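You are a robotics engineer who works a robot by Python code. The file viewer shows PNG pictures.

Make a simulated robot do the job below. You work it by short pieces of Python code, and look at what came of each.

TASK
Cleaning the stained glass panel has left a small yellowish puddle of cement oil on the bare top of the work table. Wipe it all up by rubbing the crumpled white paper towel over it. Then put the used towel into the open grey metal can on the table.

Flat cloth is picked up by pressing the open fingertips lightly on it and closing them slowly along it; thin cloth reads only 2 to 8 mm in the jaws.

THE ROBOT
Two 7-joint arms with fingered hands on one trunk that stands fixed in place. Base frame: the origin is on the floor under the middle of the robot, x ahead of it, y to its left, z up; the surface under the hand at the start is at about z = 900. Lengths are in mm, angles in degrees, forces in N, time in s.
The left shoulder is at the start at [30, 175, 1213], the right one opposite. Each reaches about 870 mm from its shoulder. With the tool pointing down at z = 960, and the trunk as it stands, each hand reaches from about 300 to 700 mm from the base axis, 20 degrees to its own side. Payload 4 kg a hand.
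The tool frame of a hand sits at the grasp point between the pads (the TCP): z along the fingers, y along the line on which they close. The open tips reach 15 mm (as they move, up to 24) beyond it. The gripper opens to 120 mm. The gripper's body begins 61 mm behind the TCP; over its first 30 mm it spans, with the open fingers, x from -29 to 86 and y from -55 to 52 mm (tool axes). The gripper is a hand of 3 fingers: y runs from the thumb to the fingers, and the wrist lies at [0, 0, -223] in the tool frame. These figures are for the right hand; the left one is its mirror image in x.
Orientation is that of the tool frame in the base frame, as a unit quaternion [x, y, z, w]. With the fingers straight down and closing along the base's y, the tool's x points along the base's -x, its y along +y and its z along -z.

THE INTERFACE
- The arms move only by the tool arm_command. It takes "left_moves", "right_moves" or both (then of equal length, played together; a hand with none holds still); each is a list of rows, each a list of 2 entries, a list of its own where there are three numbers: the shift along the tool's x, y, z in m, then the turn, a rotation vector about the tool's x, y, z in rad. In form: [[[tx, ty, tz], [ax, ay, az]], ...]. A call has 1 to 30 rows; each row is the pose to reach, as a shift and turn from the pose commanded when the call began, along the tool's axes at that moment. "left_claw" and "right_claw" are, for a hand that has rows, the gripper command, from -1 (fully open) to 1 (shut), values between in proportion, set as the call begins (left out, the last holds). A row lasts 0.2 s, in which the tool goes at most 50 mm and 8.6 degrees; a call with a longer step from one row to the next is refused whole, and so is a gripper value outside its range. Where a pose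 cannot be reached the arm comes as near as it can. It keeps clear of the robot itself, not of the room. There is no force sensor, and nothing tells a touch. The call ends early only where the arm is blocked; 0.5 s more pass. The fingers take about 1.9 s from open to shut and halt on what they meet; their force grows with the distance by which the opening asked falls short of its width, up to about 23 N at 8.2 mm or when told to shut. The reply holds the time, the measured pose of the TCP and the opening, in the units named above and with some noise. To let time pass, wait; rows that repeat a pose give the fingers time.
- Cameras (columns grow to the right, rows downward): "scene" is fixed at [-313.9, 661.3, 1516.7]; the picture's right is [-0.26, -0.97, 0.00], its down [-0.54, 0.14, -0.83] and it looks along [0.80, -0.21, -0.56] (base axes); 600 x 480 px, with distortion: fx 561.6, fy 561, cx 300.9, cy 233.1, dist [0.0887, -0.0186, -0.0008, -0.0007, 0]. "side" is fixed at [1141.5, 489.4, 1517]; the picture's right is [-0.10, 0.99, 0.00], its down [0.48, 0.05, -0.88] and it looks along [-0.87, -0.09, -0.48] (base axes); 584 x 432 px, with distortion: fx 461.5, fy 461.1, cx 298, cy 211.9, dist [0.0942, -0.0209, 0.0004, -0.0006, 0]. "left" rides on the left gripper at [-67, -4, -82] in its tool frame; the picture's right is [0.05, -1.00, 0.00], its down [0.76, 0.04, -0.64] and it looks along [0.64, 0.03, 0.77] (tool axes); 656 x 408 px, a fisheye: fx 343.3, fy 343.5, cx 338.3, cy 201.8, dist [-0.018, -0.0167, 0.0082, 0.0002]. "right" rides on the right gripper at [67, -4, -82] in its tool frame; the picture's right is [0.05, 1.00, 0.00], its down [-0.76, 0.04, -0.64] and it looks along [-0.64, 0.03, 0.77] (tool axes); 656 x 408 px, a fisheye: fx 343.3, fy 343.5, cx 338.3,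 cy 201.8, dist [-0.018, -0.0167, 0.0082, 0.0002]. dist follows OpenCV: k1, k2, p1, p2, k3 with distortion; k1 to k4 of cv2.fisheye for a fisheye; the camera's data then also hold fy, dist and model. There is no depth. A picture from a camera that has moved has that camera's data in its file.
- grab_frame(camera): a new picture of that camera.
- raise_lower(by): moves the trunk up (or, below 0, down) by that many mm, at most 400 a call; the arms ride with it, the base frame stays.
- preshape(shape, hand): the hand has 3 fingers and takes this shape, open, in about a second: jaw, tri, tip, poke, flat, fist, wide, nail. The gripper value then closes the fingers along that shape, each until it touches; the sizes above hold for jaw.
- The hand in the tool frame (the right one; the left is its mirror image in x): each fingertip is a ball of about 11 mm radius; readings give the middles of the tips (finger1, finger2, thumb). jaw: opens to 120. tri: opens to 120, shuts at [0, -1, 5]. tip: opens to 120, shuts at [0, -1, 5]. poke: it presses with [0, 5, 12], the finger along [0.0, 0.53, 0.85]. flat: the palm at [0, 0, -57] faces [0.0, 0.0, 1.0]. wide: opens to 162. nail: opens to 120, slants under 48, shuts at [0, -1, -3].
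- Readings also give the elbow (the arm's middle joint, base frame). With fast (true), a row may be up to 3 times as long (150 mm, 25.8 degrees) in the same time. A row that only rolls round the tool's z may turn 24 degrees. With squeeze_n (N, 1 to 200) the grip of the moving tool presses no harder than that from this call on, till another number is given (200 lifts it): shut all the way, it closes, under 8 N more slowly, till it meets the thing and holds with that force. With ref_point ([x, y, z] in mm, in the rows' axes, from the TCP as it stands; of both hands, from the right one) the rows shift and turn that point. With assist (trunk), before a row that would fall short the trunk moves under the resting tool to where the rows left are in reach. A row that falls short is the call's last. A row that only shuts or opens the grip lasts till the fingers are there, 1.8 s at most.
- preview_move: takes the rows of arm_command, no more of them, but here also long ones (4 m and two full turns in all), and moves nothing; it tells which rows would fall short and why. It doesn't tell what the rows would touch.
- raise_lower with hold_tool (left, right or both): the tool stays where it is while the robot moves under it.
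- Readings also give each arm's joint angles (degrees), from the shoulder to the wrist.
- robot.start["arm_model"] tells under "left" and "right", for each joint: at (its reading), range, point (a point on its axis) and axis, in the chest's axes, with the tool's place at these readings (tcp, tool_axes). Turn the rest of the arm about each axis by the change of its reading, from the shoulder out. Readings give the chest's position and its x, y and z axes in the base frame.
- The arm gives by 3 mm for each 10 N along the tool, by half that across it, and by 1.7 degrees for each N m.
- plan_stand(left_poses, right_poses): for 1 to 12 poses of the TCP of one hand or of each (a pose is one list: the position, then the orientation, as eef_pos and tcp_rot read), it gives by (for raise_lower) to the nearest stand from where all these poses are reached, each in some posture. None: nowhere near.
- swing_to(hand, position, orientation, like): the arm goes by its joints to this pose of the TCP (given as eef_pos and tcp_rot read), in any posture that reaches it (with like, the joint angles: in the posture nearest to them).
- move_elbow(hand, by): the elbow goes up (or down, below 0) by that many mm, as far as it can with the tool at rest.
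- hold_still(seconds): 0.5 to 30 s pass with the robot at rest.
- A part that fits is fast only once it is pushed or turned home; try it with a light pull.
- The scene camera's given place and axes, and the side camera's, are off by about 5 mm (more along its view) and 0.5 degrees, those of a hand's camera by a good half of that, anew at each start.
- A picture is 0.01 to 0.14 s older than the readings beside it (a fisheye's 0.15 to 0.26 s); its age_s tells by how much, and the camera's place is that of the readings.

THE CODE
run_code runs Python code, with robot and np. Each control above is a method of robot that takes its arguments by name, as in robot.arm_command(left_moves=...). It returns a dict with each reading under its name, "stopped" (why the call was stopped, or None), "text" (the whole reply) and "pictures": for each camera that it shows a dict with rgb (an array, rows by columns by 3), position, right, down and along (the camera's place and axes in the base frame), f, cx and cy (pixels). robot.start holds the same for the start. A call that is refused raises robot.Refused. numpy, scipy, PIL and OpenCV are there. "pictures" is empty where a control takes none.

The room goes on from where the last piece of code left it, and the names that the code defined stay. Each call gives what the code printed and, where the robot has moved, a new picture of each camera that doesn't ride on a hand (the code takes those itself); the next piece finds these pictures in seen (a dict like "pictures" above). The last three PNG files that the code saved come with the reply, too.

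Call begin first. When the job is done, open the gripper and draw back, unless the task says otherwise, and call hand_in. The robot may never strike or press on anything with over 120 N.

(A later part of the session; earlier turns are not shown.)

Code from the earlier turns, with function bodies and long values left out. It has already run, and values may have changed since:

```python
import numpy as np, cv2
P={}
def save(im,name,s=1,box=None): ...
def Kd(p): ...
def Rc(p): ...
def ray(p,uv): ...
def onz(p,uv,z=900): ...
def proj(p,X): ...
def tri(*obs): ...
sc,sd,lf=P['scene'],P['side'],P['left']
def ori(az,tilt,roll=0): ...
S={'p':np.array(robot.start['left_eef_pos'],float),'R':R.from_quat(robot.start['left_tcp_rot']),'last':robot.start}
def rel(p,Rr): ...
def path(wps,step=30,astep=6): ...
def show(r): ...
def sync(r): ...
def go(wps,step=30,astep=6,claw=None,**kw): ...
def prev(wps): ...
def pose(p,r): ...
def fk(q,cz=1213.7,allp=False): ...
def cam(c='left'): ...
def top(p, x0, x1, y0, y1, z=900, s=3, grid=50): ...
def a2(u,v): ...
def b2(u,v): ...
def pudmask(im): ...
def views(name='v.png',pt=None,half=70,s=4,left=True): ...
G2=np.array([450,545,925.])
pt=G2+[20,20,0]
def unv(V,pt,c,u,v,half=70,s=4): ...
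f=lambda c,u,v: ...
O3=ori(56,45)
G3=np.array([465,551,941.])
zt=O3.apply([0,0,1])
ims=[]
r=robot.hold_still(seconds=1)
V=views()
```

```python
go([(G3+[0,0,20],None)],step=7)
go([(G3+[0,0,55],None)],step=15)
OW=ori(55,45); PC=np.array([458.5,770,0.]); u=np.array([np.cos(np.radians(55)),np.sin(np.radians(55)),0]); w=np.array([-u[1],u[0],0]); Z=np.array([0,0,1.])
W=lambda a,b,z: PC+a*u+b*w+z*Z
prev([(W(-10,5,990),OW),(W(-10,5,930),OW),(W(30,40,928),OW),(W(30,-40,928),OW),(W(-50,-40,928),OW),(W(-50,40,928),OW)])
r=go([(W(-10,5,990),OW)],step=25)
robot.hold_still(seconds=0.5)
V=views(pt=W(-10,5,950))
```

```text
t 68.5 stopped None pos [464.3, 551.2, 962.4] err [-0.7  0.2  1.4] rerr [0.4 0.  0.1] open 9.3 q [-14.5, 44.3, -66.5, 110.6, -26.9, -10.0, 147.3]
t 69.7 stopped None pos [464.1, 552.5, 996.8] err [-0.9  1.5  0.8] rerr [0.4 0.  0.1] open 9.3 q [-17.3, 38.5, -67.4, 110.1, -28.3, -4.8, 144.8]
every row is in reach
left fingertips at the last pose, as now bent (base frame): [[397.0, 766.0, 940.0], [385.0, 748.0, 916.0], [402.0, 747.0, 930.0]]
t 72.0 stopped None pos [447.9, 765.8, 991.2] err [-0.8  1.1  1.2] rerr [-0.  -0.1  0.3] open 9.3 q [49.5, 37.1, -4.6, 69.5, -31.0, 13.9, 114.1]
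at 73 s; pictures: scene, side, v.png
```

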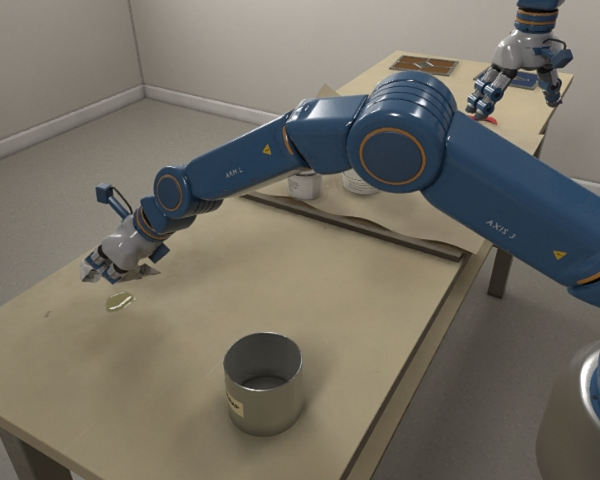

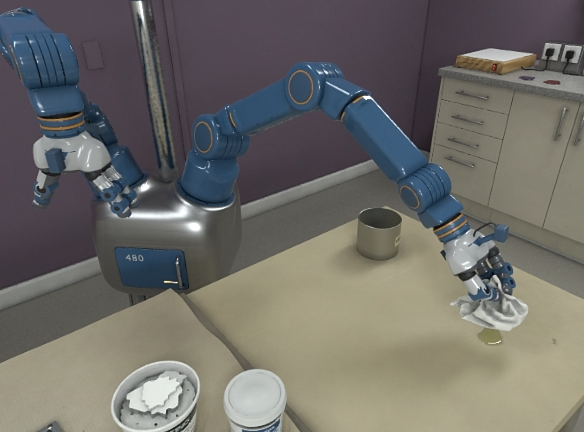

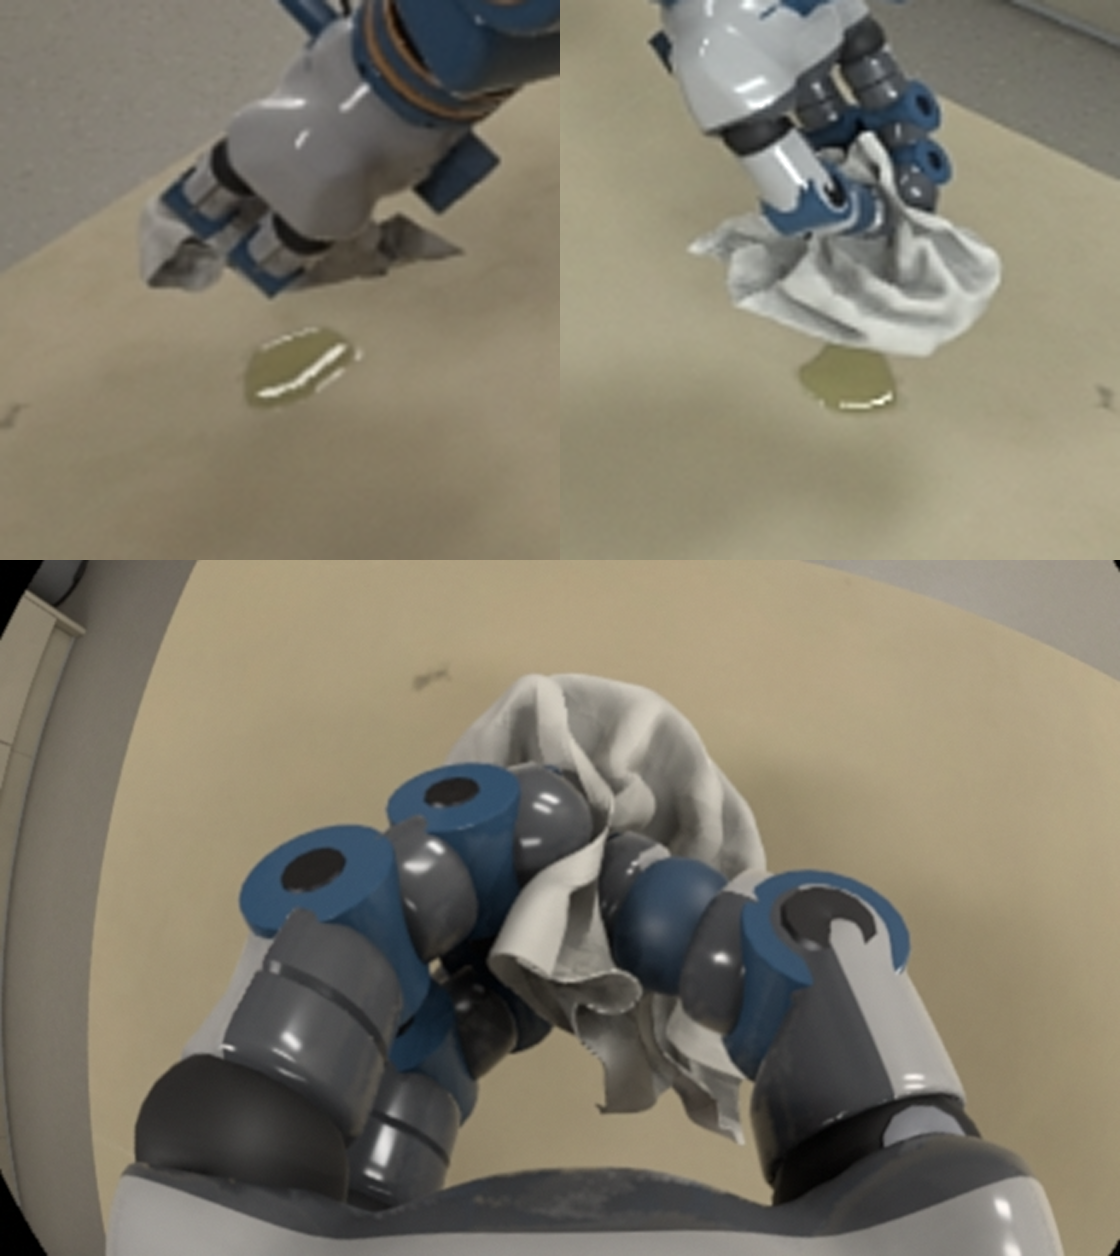

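```python
go([(W(-5,12,945),OW)],step=15)
go([(W(-5,12,931),OW)],step=5)
robot.hold_still(seconds=0.5)
V=views('a.png',pt=W(0,0,920))
def circles(a0,b0,z,rad,n,per=10):
    pts=[]
    for i in range(1,n*per+1):
        th=2*np.pi*i/per; rr=rad*min(1,i/(per*0.7))
        pts.append((W(a0+rr*np.cos(th),b0+rr*np.sin(th),z),OW))
    pts.append((W(a0,b0,z),OW))
    return pts
go(circles(-5,12,931,18,2,12),step=20)
go([(W(-5,12,950),OW)],step=7)
go([(W(-40,12,1010),OW)],step=20)
robot.hold_still(seconds=0.5)
V=views(pt=W(-10,5,950))
```

```text
t 73.8 stopped None pos [446.7, 774.0, 947.1] err [0.9 1.2 2.1] rerr [ 0.  -0.1  0.3] open 9.3 q [50.3, 42.1, -6.1, 67.7, -30.3, 10.0, 114.1]
t 74.7 stopped None pos [446.9, 775.0, 932.6] err [1.1 2.2 1.6] rerr [ 0.  -0.1  0.3] open 9.3 q [50.1, 43.9, -7.2, 67.3, -30.0, 8.4, 114.5]
t 80.7 stopped None pos [445.8, 771.4, 930.8] err [-0.  -1.4 -0.2] rerr [ 0.  -0.1  0.4] open 9.3 q [50.0, 43.4, -7.3, 68.5, -32.1, 7.7, 116.6]
t 81.6 stopped None pos [445.3, 774.2, 950.0] err [-0.5  1.4  0. ] rerr [ 0.  -0.1  0.4] open 9.3 q [50.8, 41.7, -5.4, 68.0, -31.7, 10.2, 115.0]
t 83.5 stopped None pos [423.9, 744.3, 1008.4] err [-1.8  0.2 -1.6] rerr [ 0.  -0.1  0.4] open 9.3 q [46.5, 30.1, -9.0, 79.8, -31.2, 10.2, 115.5]
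at 84 s; pictures: scene, side, a.png, v.png
```

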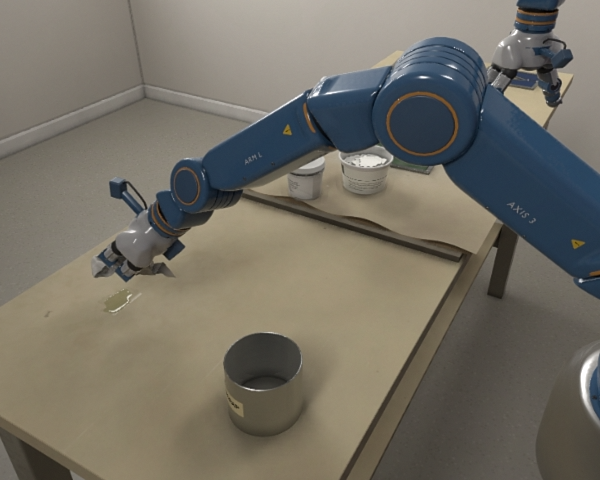

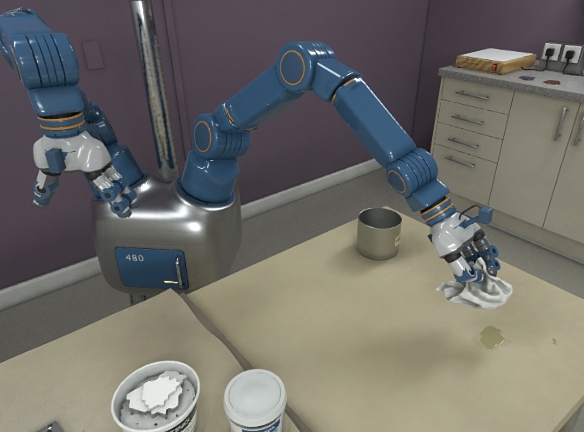

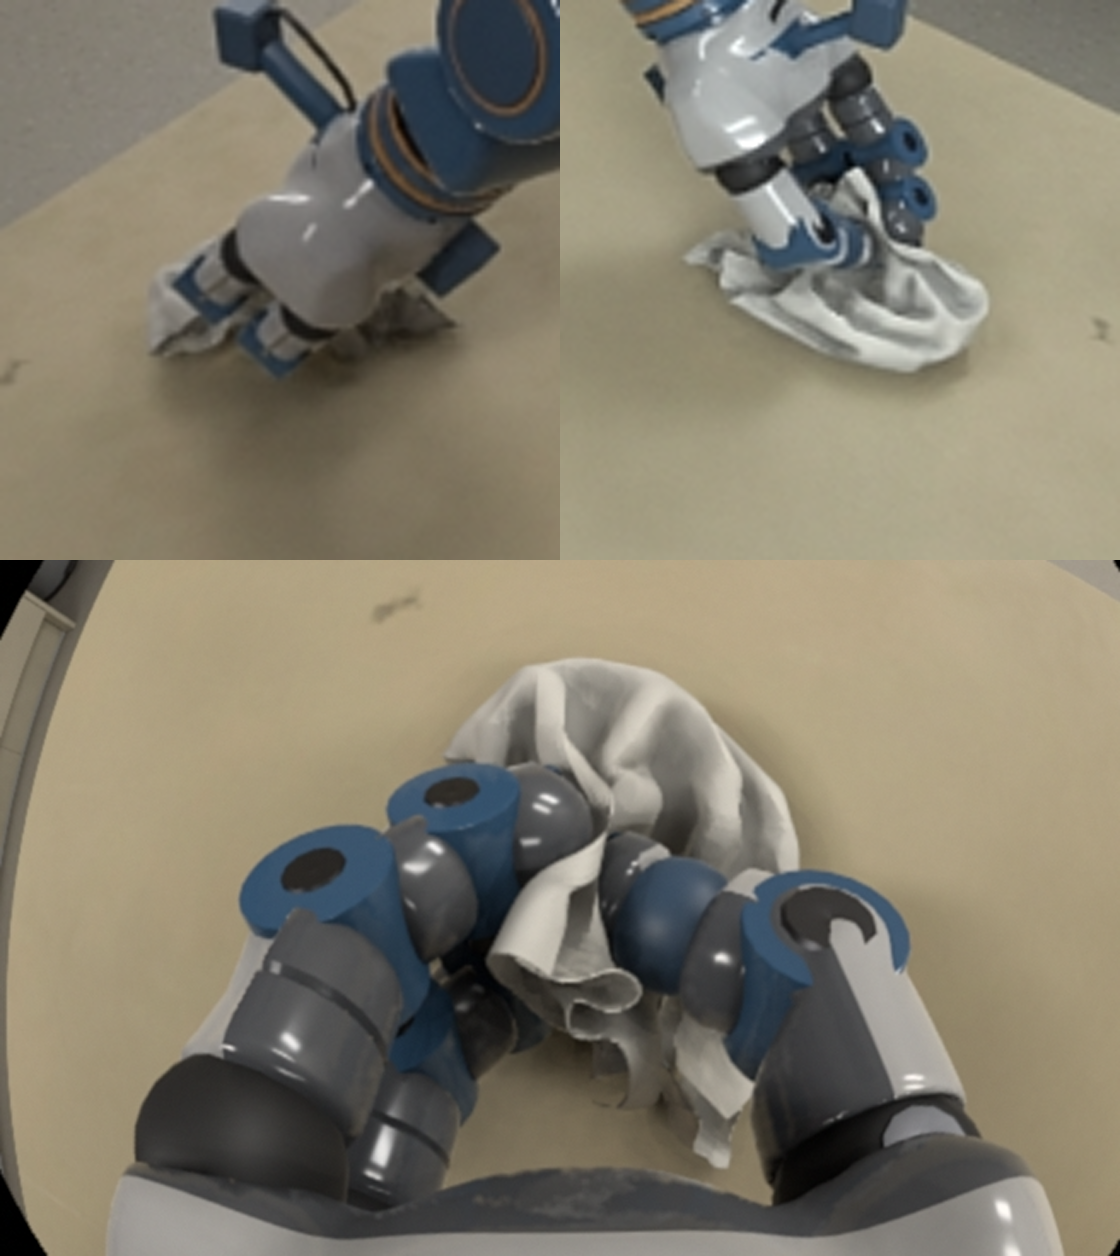

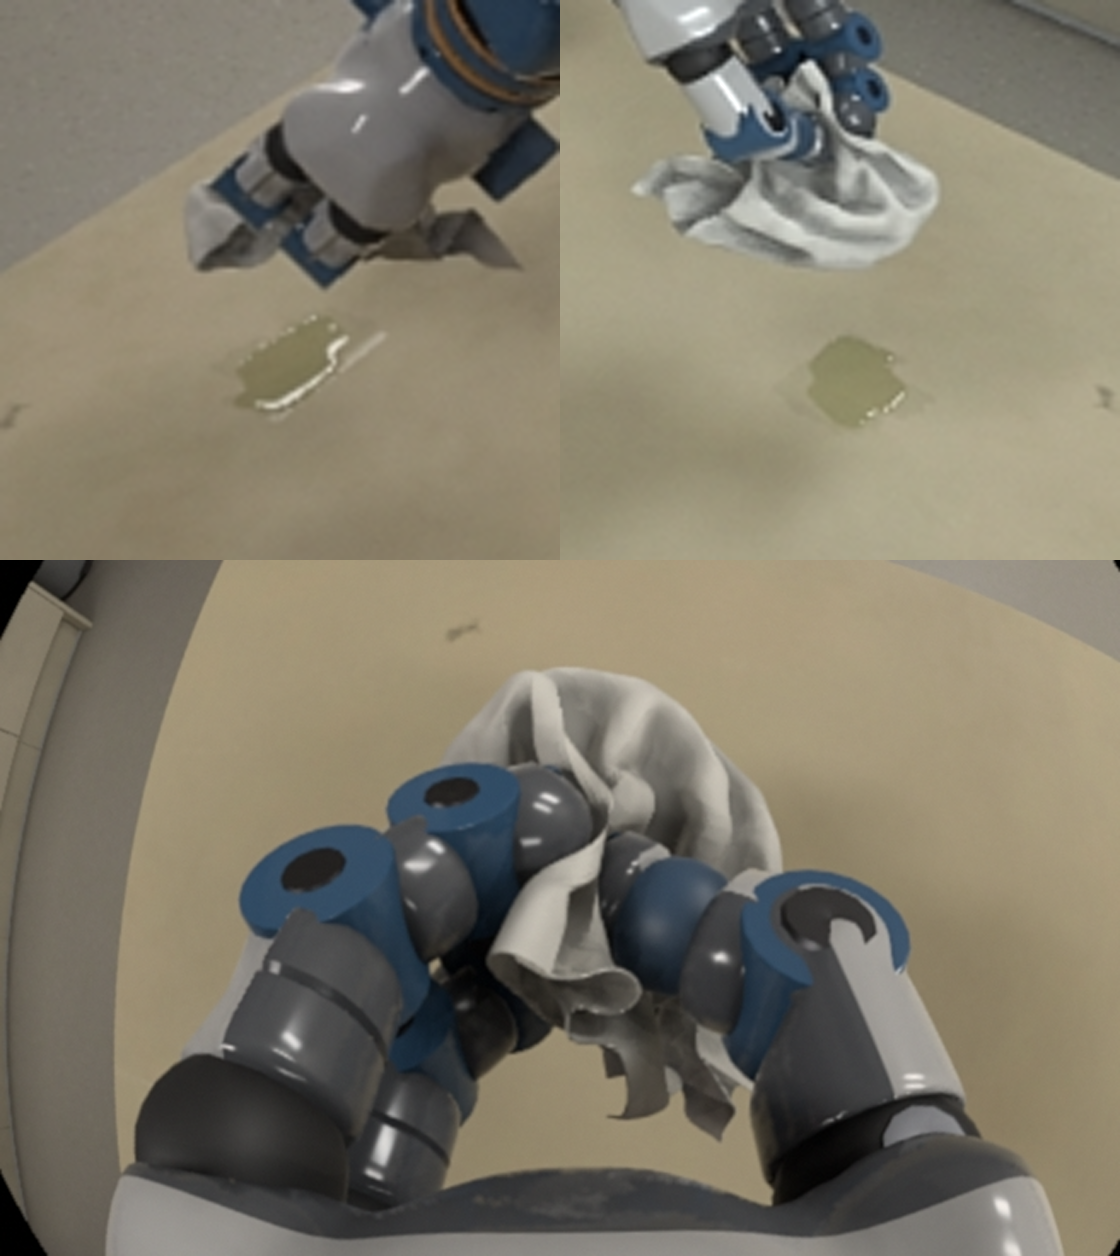

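```python
INS=(W(-75,-75,1010),ori(55,50))
def inspect(name='i.png',pose_=None):
    go([INS if pose_ is None else pose_],step=25); robot.hold_still(seconds=0.6)
    V={c:cam(c) for c in ('left','scene','side')}
    ts=[top(V[c],378,538,690,850,901,2.5,grid=50) for c in ('left','scene','side')]
    es=[]
    for c in ('left','scene','side'):
        t=top(V[c],378,538,690,850,901,2.5,grid=0).astype(np.float32); t=cv2.GaussianBlur(t,(0,0),2)
        m=(t[...,2]+1)/(t[...,:2].mean(2)+1); m=m-np.median(m)
        es.append(np.repeat(np.clip(160+m*1200,0,255).astype(np.uint8)[...,None],3,2))
    save(np.vstack([np.hstack(ts),np.hstack(es)]),name); return V
I1=inspect(); save(I1['left'],'left.png',2)
```

```text
t 85.3 stopped None pos [475.7, 667.4, 1009.5] err [-1.2  1.9 -0.5] rerr [-0.   0.2  0.1] open 9.3 q [9.7, 35.1, -47.5, 91.9, -27.0, -2.5, 131.4]
at 86 s; pictures: scene, side, i.png, left.png
```

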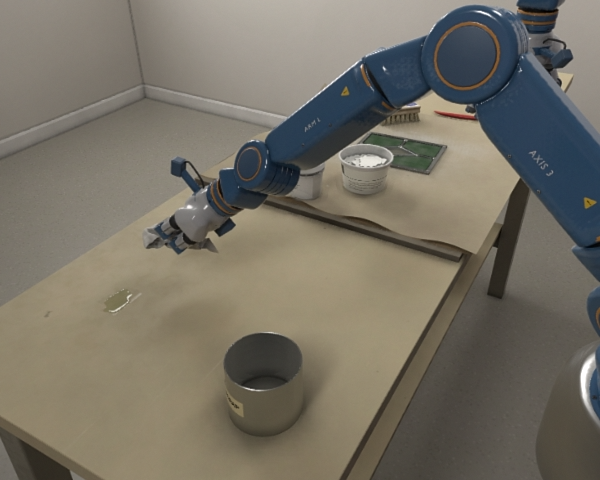

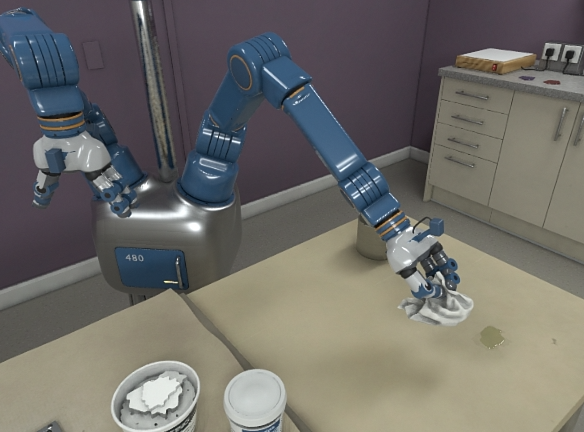

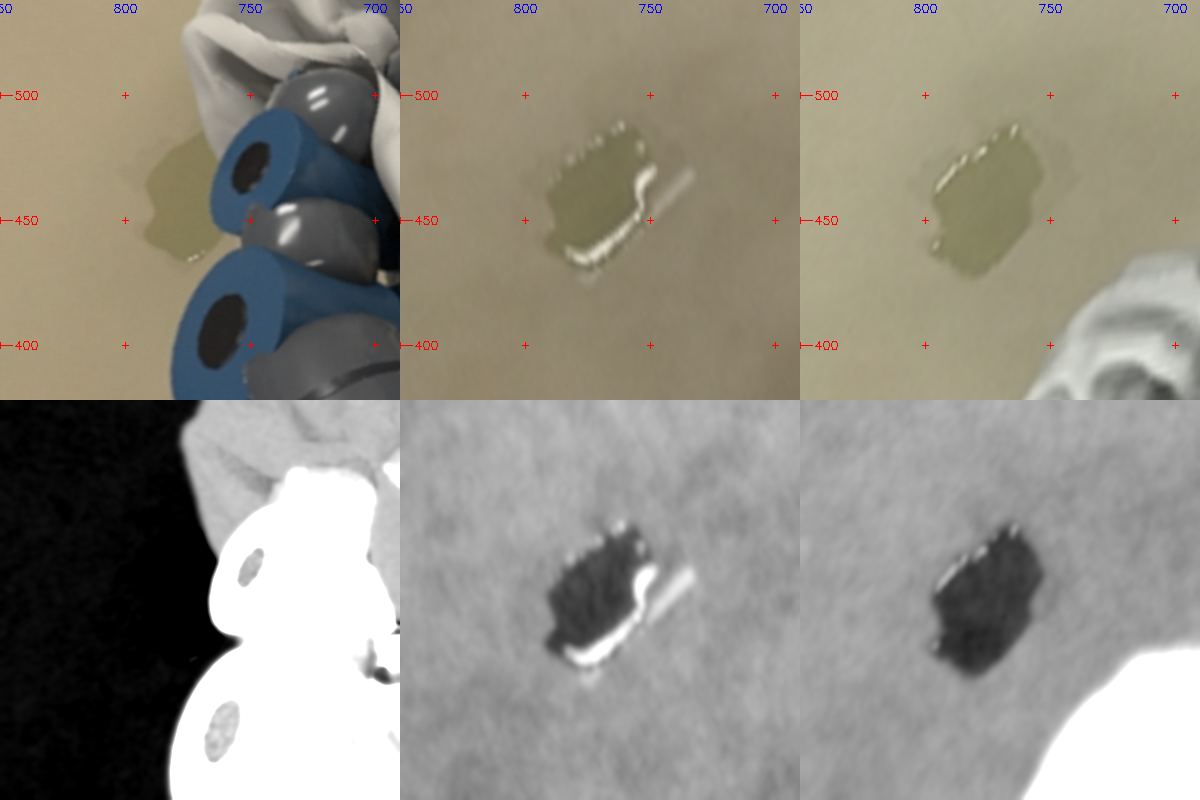

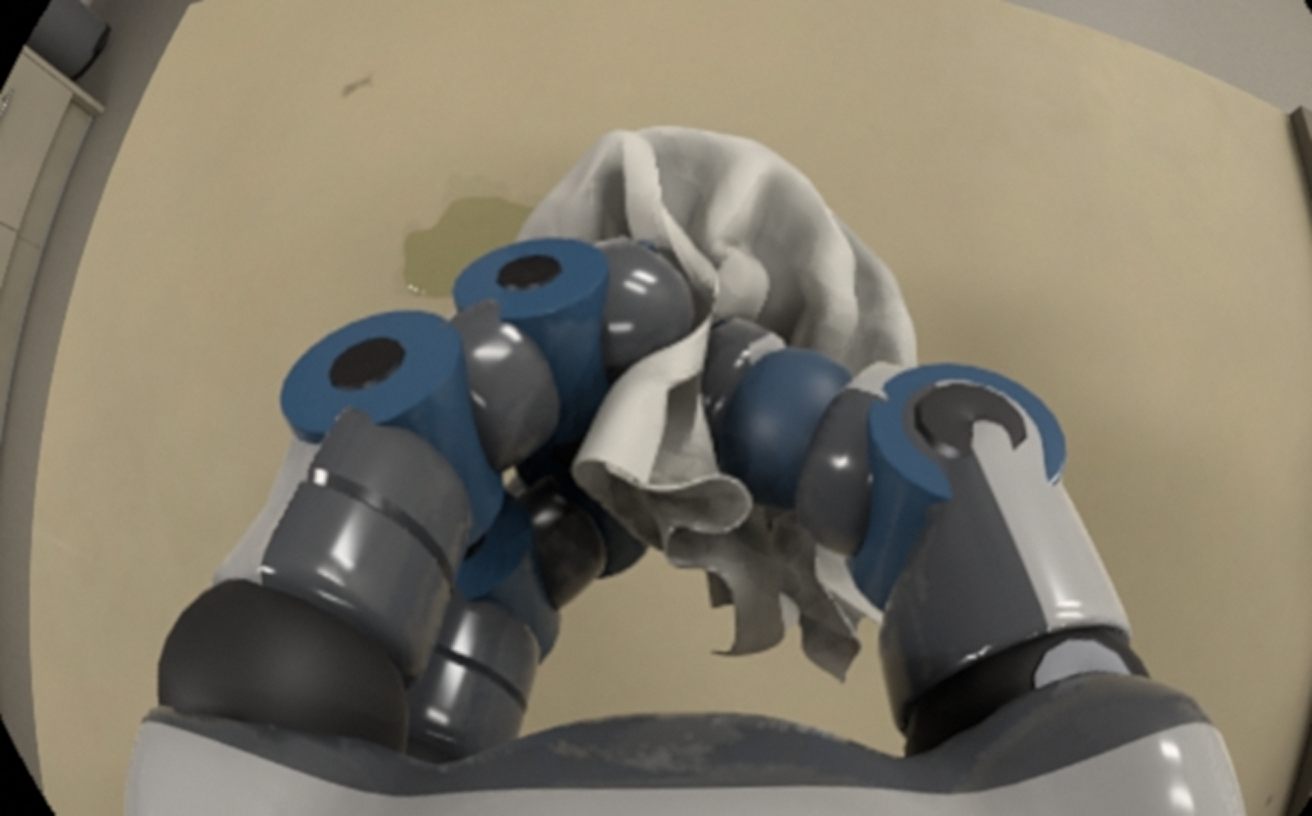

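```python
INS=(W(-100,-100,1000),ori(55,45))
go([(W(-10,15,975),OW)],step=25)
go([(W(-10,15,942),OW)],step=12)
go([(W(-10,15,927),OW)],step=5)
r=robot.hold_still(seconds=3); show(r); print(r['left_fingertips'])
V=views('a.png',pt=W(0,0,920))
go(circles(-10,15,927,14,2,14),step=20)
go(circles(-10,15,927,24,3,19),step=20)
print(S['last']['left_fingertips'])
go([(W(-10,15,950),OW)],step=7)
go([(W(-20,5,990),OW)],step=20)
I2=inspect(); save(I2['left'],'left.png',2)
```

```text
t 87.5 stopped None pos [438.7, 771.0, 976.5] err [-1.8  0.6  1.5] rerr [ 0.3 -0.1  0.2] open 9.3 q [54.3, 37.8, 1.1, 70.4, -40.8, 12.8, 120.9]
t 88.5 stopped None pos [437.8, 770.8, 941.7] err [-2.7  0.4 -0.3] rerr [ 0.2 -0.3  0.2] open 9.3 q [52.5, 41.0, -3.3, 70.7, -40.9, 8.5, 123.0]
t 89.4 stopped None pos [439.9, 770.8, 928.3] err [-0.6  0.4  1.3] rerr [ 0.2 -0.3  0.2] open 9.3 q [51.9, 42.8, -4.9, 70.0, -40.6, 7.0, 123.6]
t 92.4 stopped None pos [439.7, 770.8, 928.4] err [-0.8  0.4  1.4] rerr [ 0.3 -0.1  0.2] open 9.3 q [51.9, 42.8, -4.9, 70.0, -40.6, 7.1, 123.7]
[[-15.3, 7.2, -0.3], [15.7, 6.6, 1.4], [-0.2, -8.1, -0.9]]
t 98.7 stopped None pos [439.2, 770.6, 927.2] err [-1.3  0.2  0.2] rerr [ 0.3 -0.1  0.2] open 9.3 q [51.2, 42.9, -6.3, 70.2, -36.0, 6.5, 119.8]
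t 105.1 stopped None pos [438.7, 746.4, 927.0] err [ 1.  -0.2  0. ] rerr [ 0.3 -0.1  0.1] open 9.3 q [43.6, 40.7, -16.0, 77.1, -28.3, 2.0, 117.7]
t 111.3 stopped None pos [439.6, 770.2, 925.8] err [-0.9 -0.2 -1.2] rerr [ 0.3 -0.1  0.1] open 9.3 q [49.5, 43.0, -9.1, 70.2, -26.9, 6.0, 112.3]
[[-15.3, 7.2, -0.3], [15.7, 6.6, 1.4], [-0.2, -8.1, -0.9]]
t 112.4 stopped None pos [439.7, 770.7, 948.9] err [-0.8  0.3 -1.1] rerr [ 0.2 -0.   0.1] open 9.3 q [50.0, 40.7, -7.4, 70.2, -26.5, 8.6, 110.9]
t 113.5 stopped None pos [442.4, 757.7, 991.2] err [-0.5  1.2  1.2] rerr [ 0.2 -0.   0.1] open 9.3 q [48.6, 35.3, -6.0, 73.2, -32.0, 11.9, 115.9]
t 115.2 stopped None pos [483.5, 631.8, 999.0] err [ 0.4  1.1 -1. ] rerr [ 0.  -0.1  0.1] open 9.3 q [6.8, 34.2, -46.0, 93.8, -30.5, 2.6, 135.6]
at 116 s; pictures: scene, side, a.png, i.png, left.png
```

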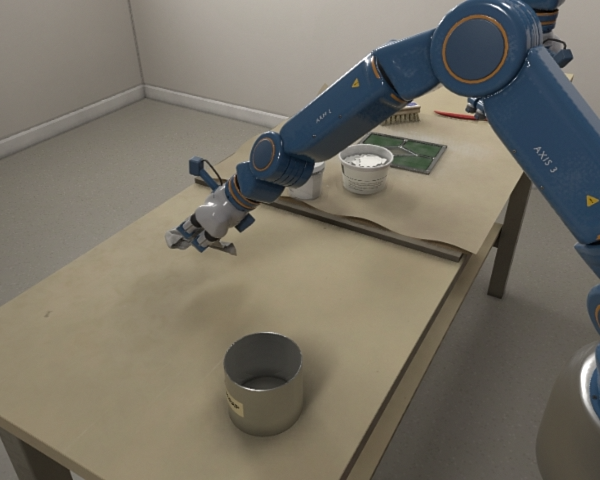

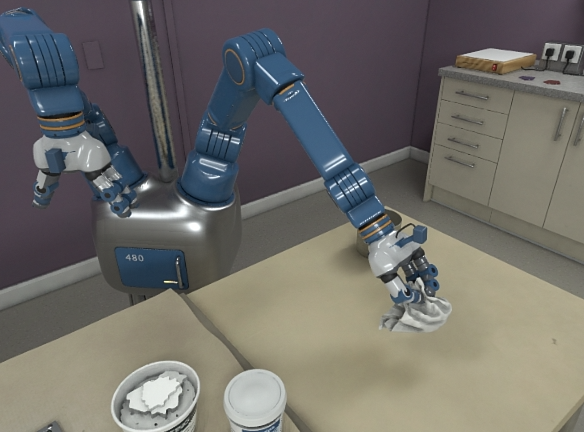

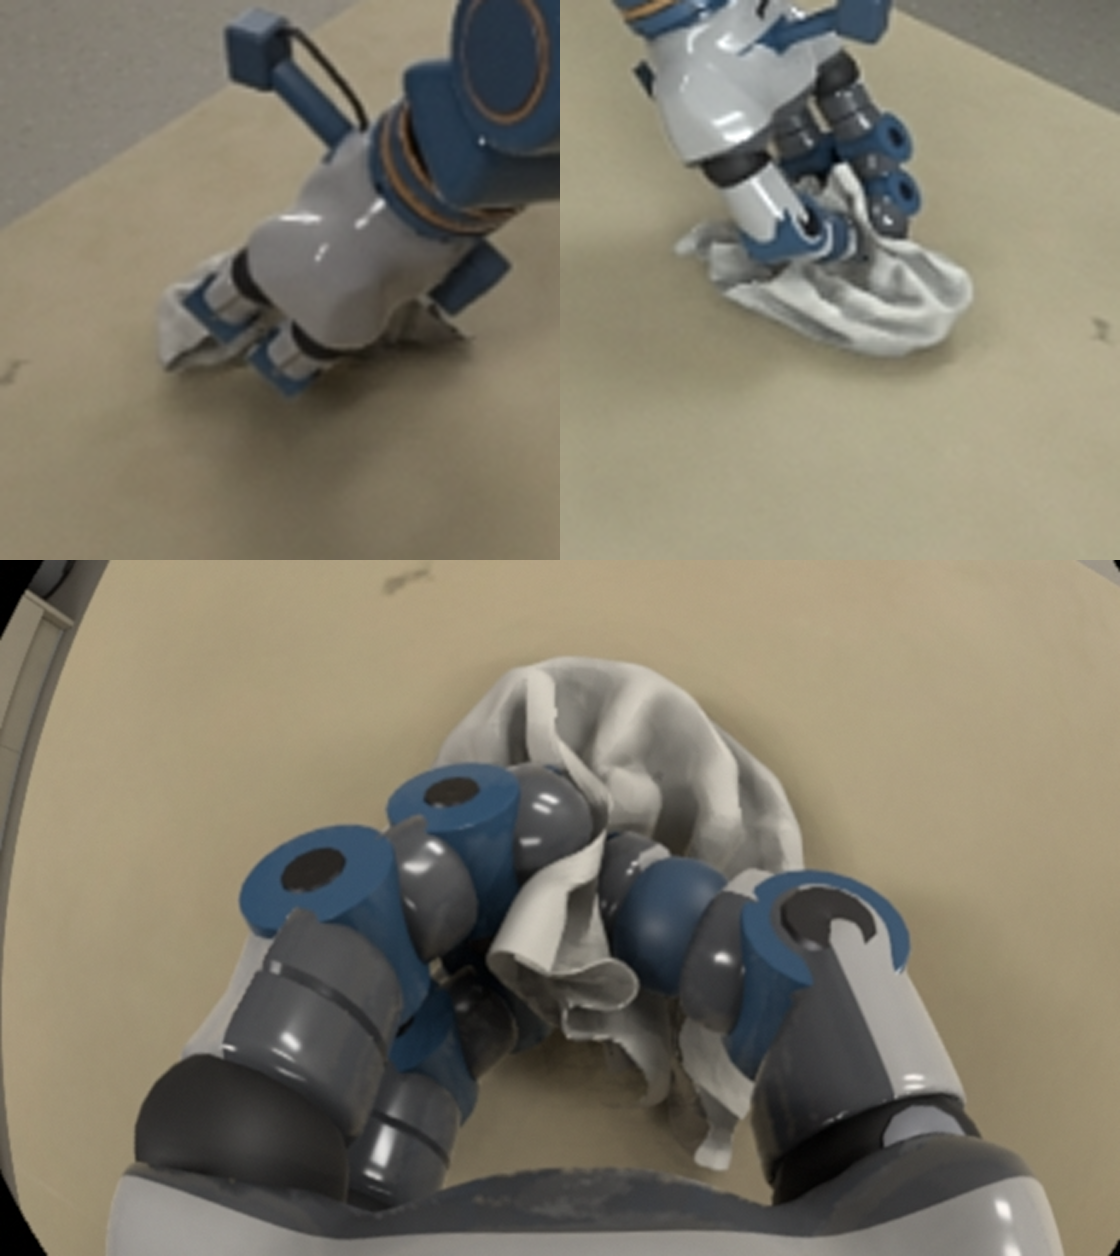

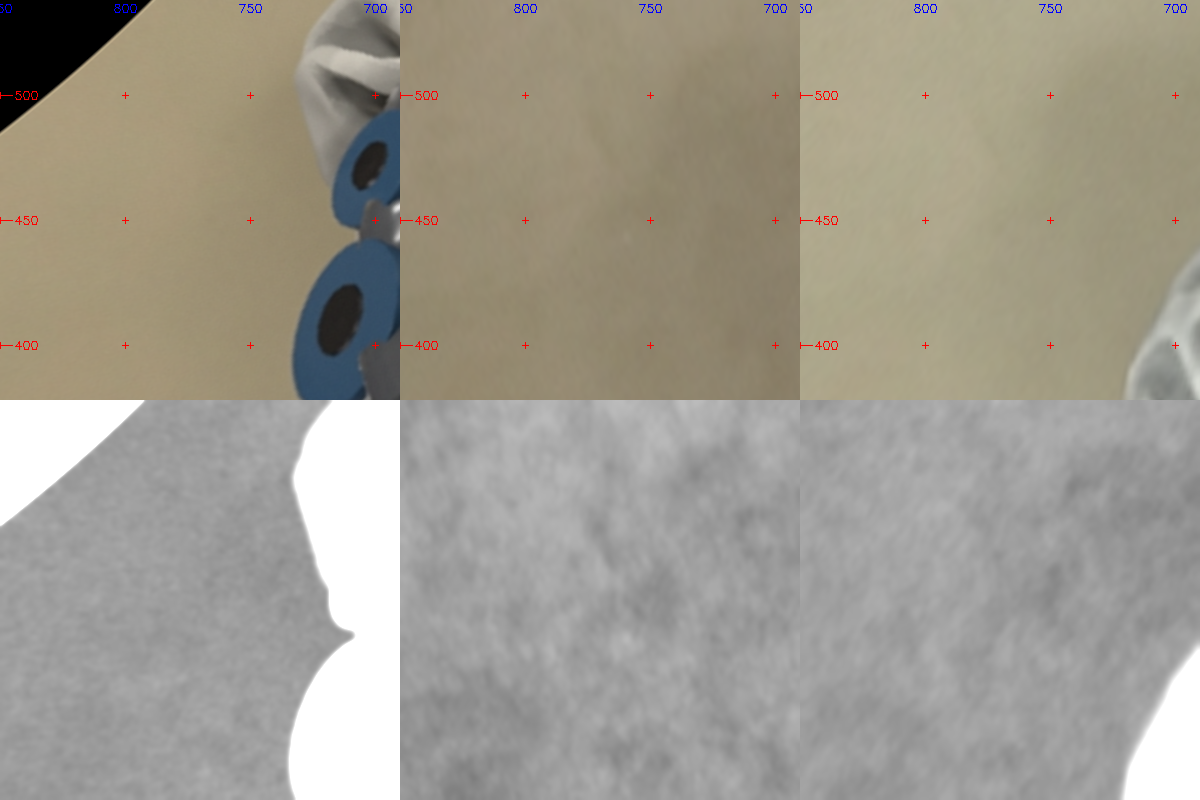

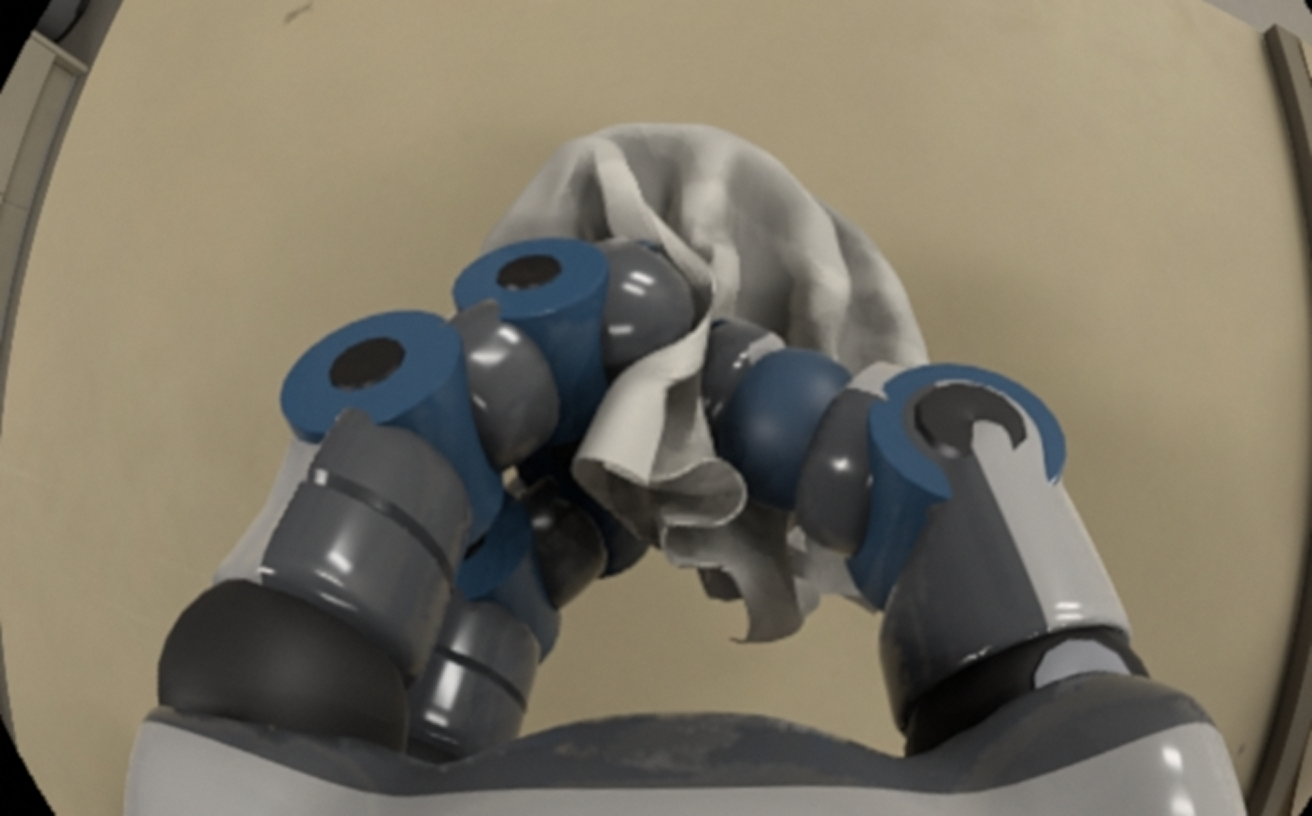

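```python
go([(W(-10,12,975),OW)],step=25)
go([(W(-10,12,942),OW)],step=12)
go([(W(-10,12,927),OW)],step=5)
go(circles(-8,12,927,36,2,24),step=20)
go(circles(-8,12,926.5,22,2,14),step=20)
go(circles(-5,5,926.5,10,2,9),step=20)
print(S['last']['left_fingertips'])
go([(W(-5,5,950),OW)],step=7)
go([(W(-20,5,990),OW)],step=20)
I3=inspect(pose_=(W(-130,-120,1020),ori(50,42))); save(I3['left'],'left.png',2)
def avg(c,n=6):
    ps=[cam(c) for _ in range(n)]; p=dict(ps[0]); p['rgb']=np.mean([q['rgb'] for q in ps],0).astype(np.float32); return p
def hp(p):
    t=top(p,358,558,670,870,901,2.5,0).astype(np.float32).mean(2); t=cv2.GaussianBlur(t,(0,0),1.5); t=t/cv2.GaussianBlur(t,(0,0),30)
    return np.clip(128+(t-1)*2500,0,255).astype(np.uint8)
save(np.vstack([np.hstack([hp(P['scene']),hp(I2['scene']),hp(I3['scene'])]),np.hstack([hp(P['side']),hp(I2['side']),hp(I3['side'])])]),'a.png',0.9)
```

```text
t 117.5 stopped None pos [442.8, 770.3, 975.0] err [-0.1  1.6  0. ] rerr [ 0.2 -0.   0.3] open 9.3 q [52.0, 38.5, -2.4, 69.2, -33.2, 12.7, 115.1]
t 118.7 stopped None pos [443.3, 768.6, 941.7] err [ 0.4 -0.1 -0.3] rerr [ 0.2 -0.   0.1] open 9.3 q [50.3, 41.5, -6.3, 69.9, -33.0, 8.5, 117.0]
t 119.9 stopped None pos [443.0, 767.6, 927.2] err [ 0.1 -1.1  0.2] rerr [ 0.2 -0.   0.1] open 9.3 q [49.8, 43.1, -7.8, 69.8, -32.7, 6.8, 117.6]
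t 126.5 stopped None pos [413.7, 793.2, 926.6] err [-0.9  2.2 -0.4] rerr [ 0.2 -0.1  0.1] open 9.3 q [57.7, 43.0, -0.6, 68.4, -29.6, 7.4, 108.9]
t 131.0 stopped None pos [443.0, 771.3, 925.8] err [-1.1  1.  -1.2] rerr [ 0.3 -0.1  0.2] open 9.3 q [49.4, 43.8, -9.0, 69.1, -26.0, 6.4, 111.5]
t 137.5 stopped None pos [443.2, 770.9, 926.0] err [-0.9  0.6 -0.5] rerr [ 0.2 -0.1  0.1] open 9.3 q [49.0, 43.6, -9.6, 69.1, -24.0, 6.5, 109.8]
t 141.9 stopped None pos [450.8, 768.7, 927.9] err [-0.7 -0.1  1.4] rerr [ 0.3 -0.1  0.2] open 9.3 q [47.5, 44.3, -11.0, 67.9, -21.4, 7.2, 108.5]
[[-15.3, 7.2, -0.3], [15.7, 6.6, 1.4], [-0.2, -8.1, -0.9]]
t 143.4 stopped None pos [451.6, 769.7, 951.0] err [0.1 0.9 1. ] rerr [0.1 0.1 0.2] open 9.3 q [47.2, 41.9, -10.4, 68.1, -21.1, 9.6, 107.5]
t 144.6 stopped None pos [441.0, 755.4, 990.5] err [-1.9 -1.1  0.5] rerr [ 0.1 -0.1  0.2] open 9.3 q [44.9, 35.2, -11.8, 73.8, -20.8, 10.7, 107.3]
t 147.2 stopped None pos [482.4, 593.1, 1020.5] err [ 0.2 -1.6  0.5] rerr [-0.1  0.2 -0.1] open 9.3 q [4.3, 27.1, -42.3, 97.9, -32.0, 7.5, 130.6]
at 148 s; pictures: scene, side, i.png, left.png, a.png
```

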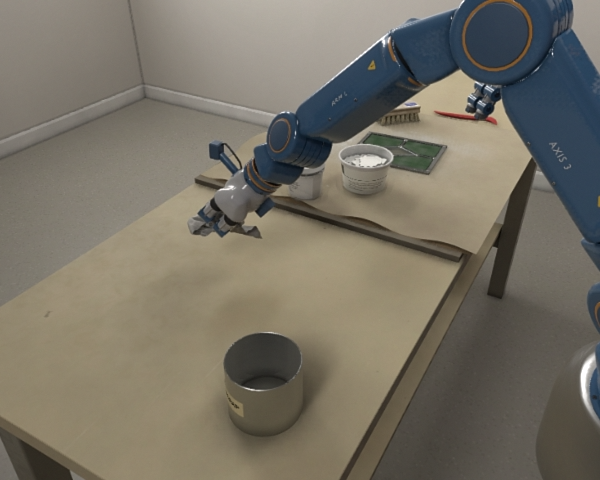

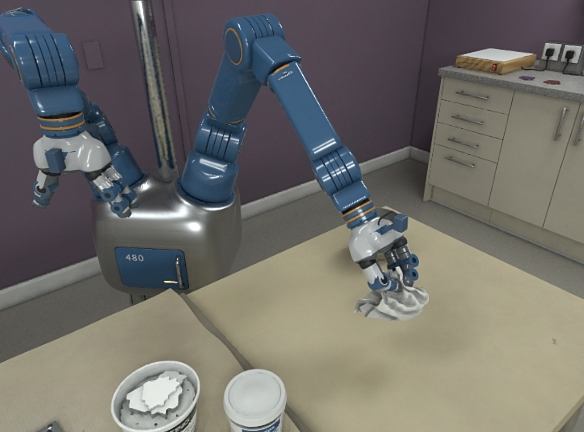

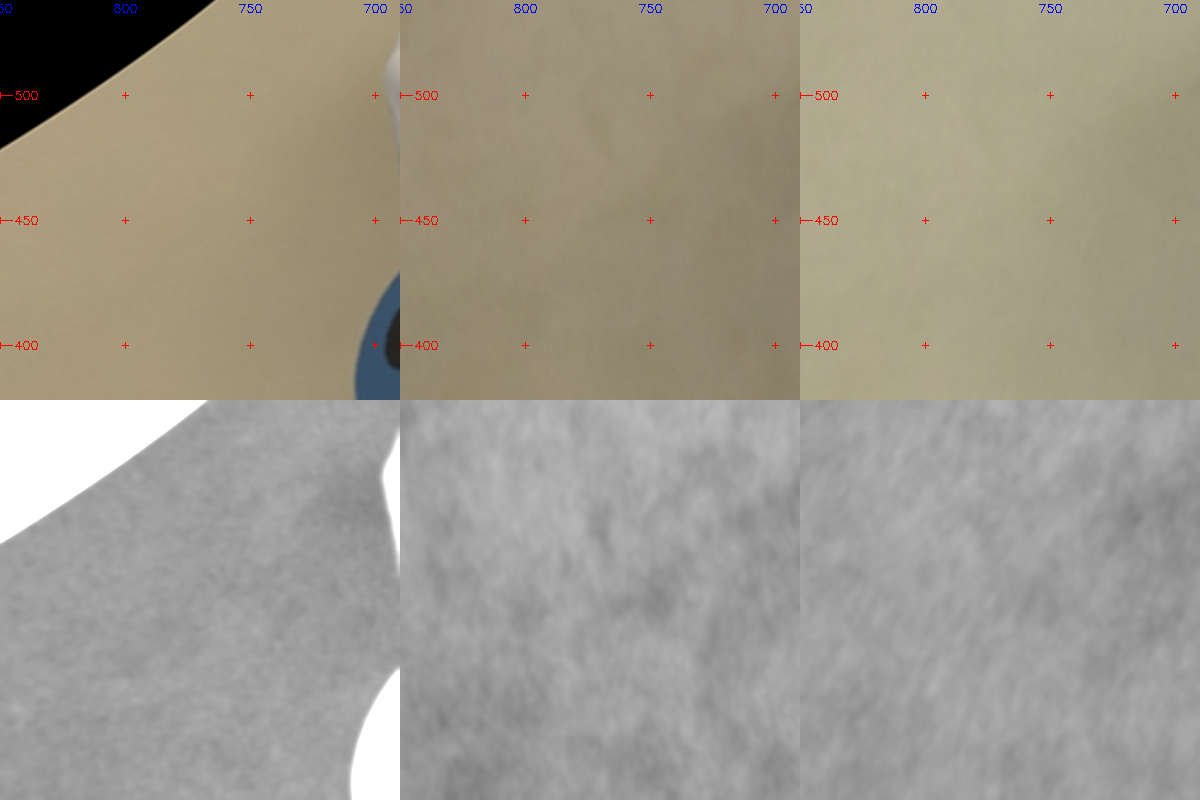

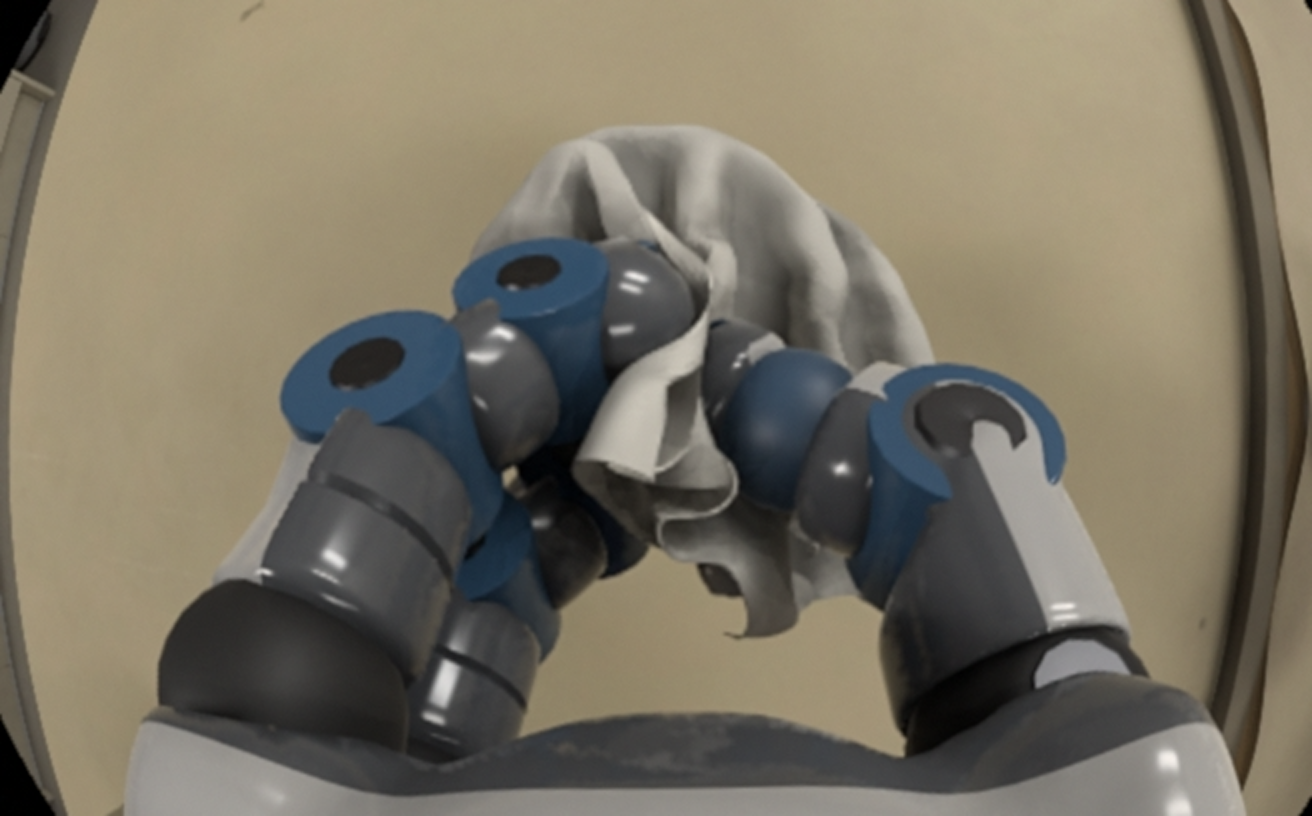

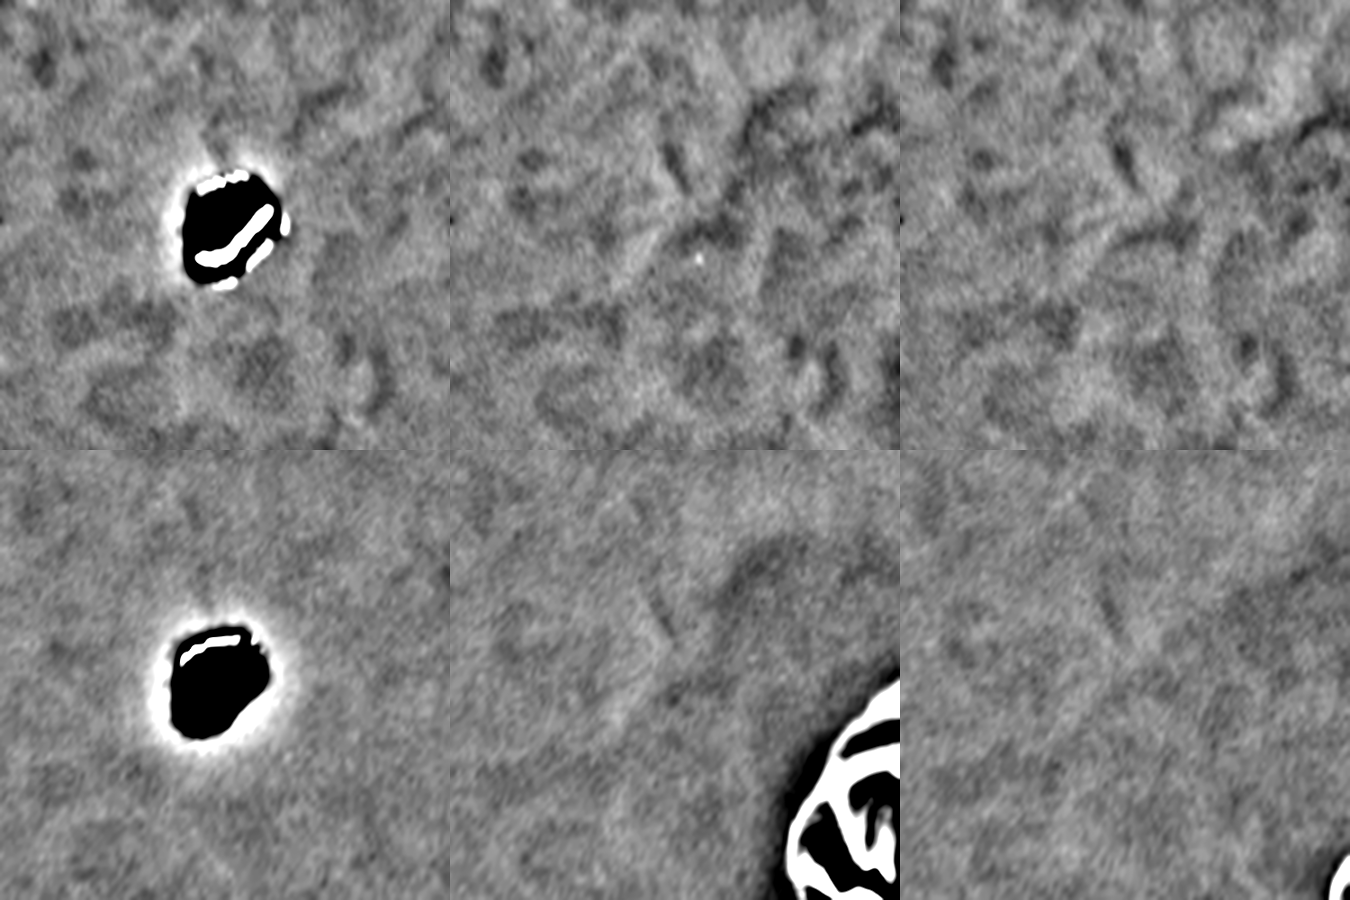

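```python
save(np.vstack([np.hstack([top(c,110,270,500,660,z,2.6) for c in (lf,sc,sd)]) for z in (985,901)]),'a.png')
ptv=S['p'].copy(); V=views(pt=ptv,half=70,s=4)
```

```text
at 152 s; pictures: a.png, v.png
```

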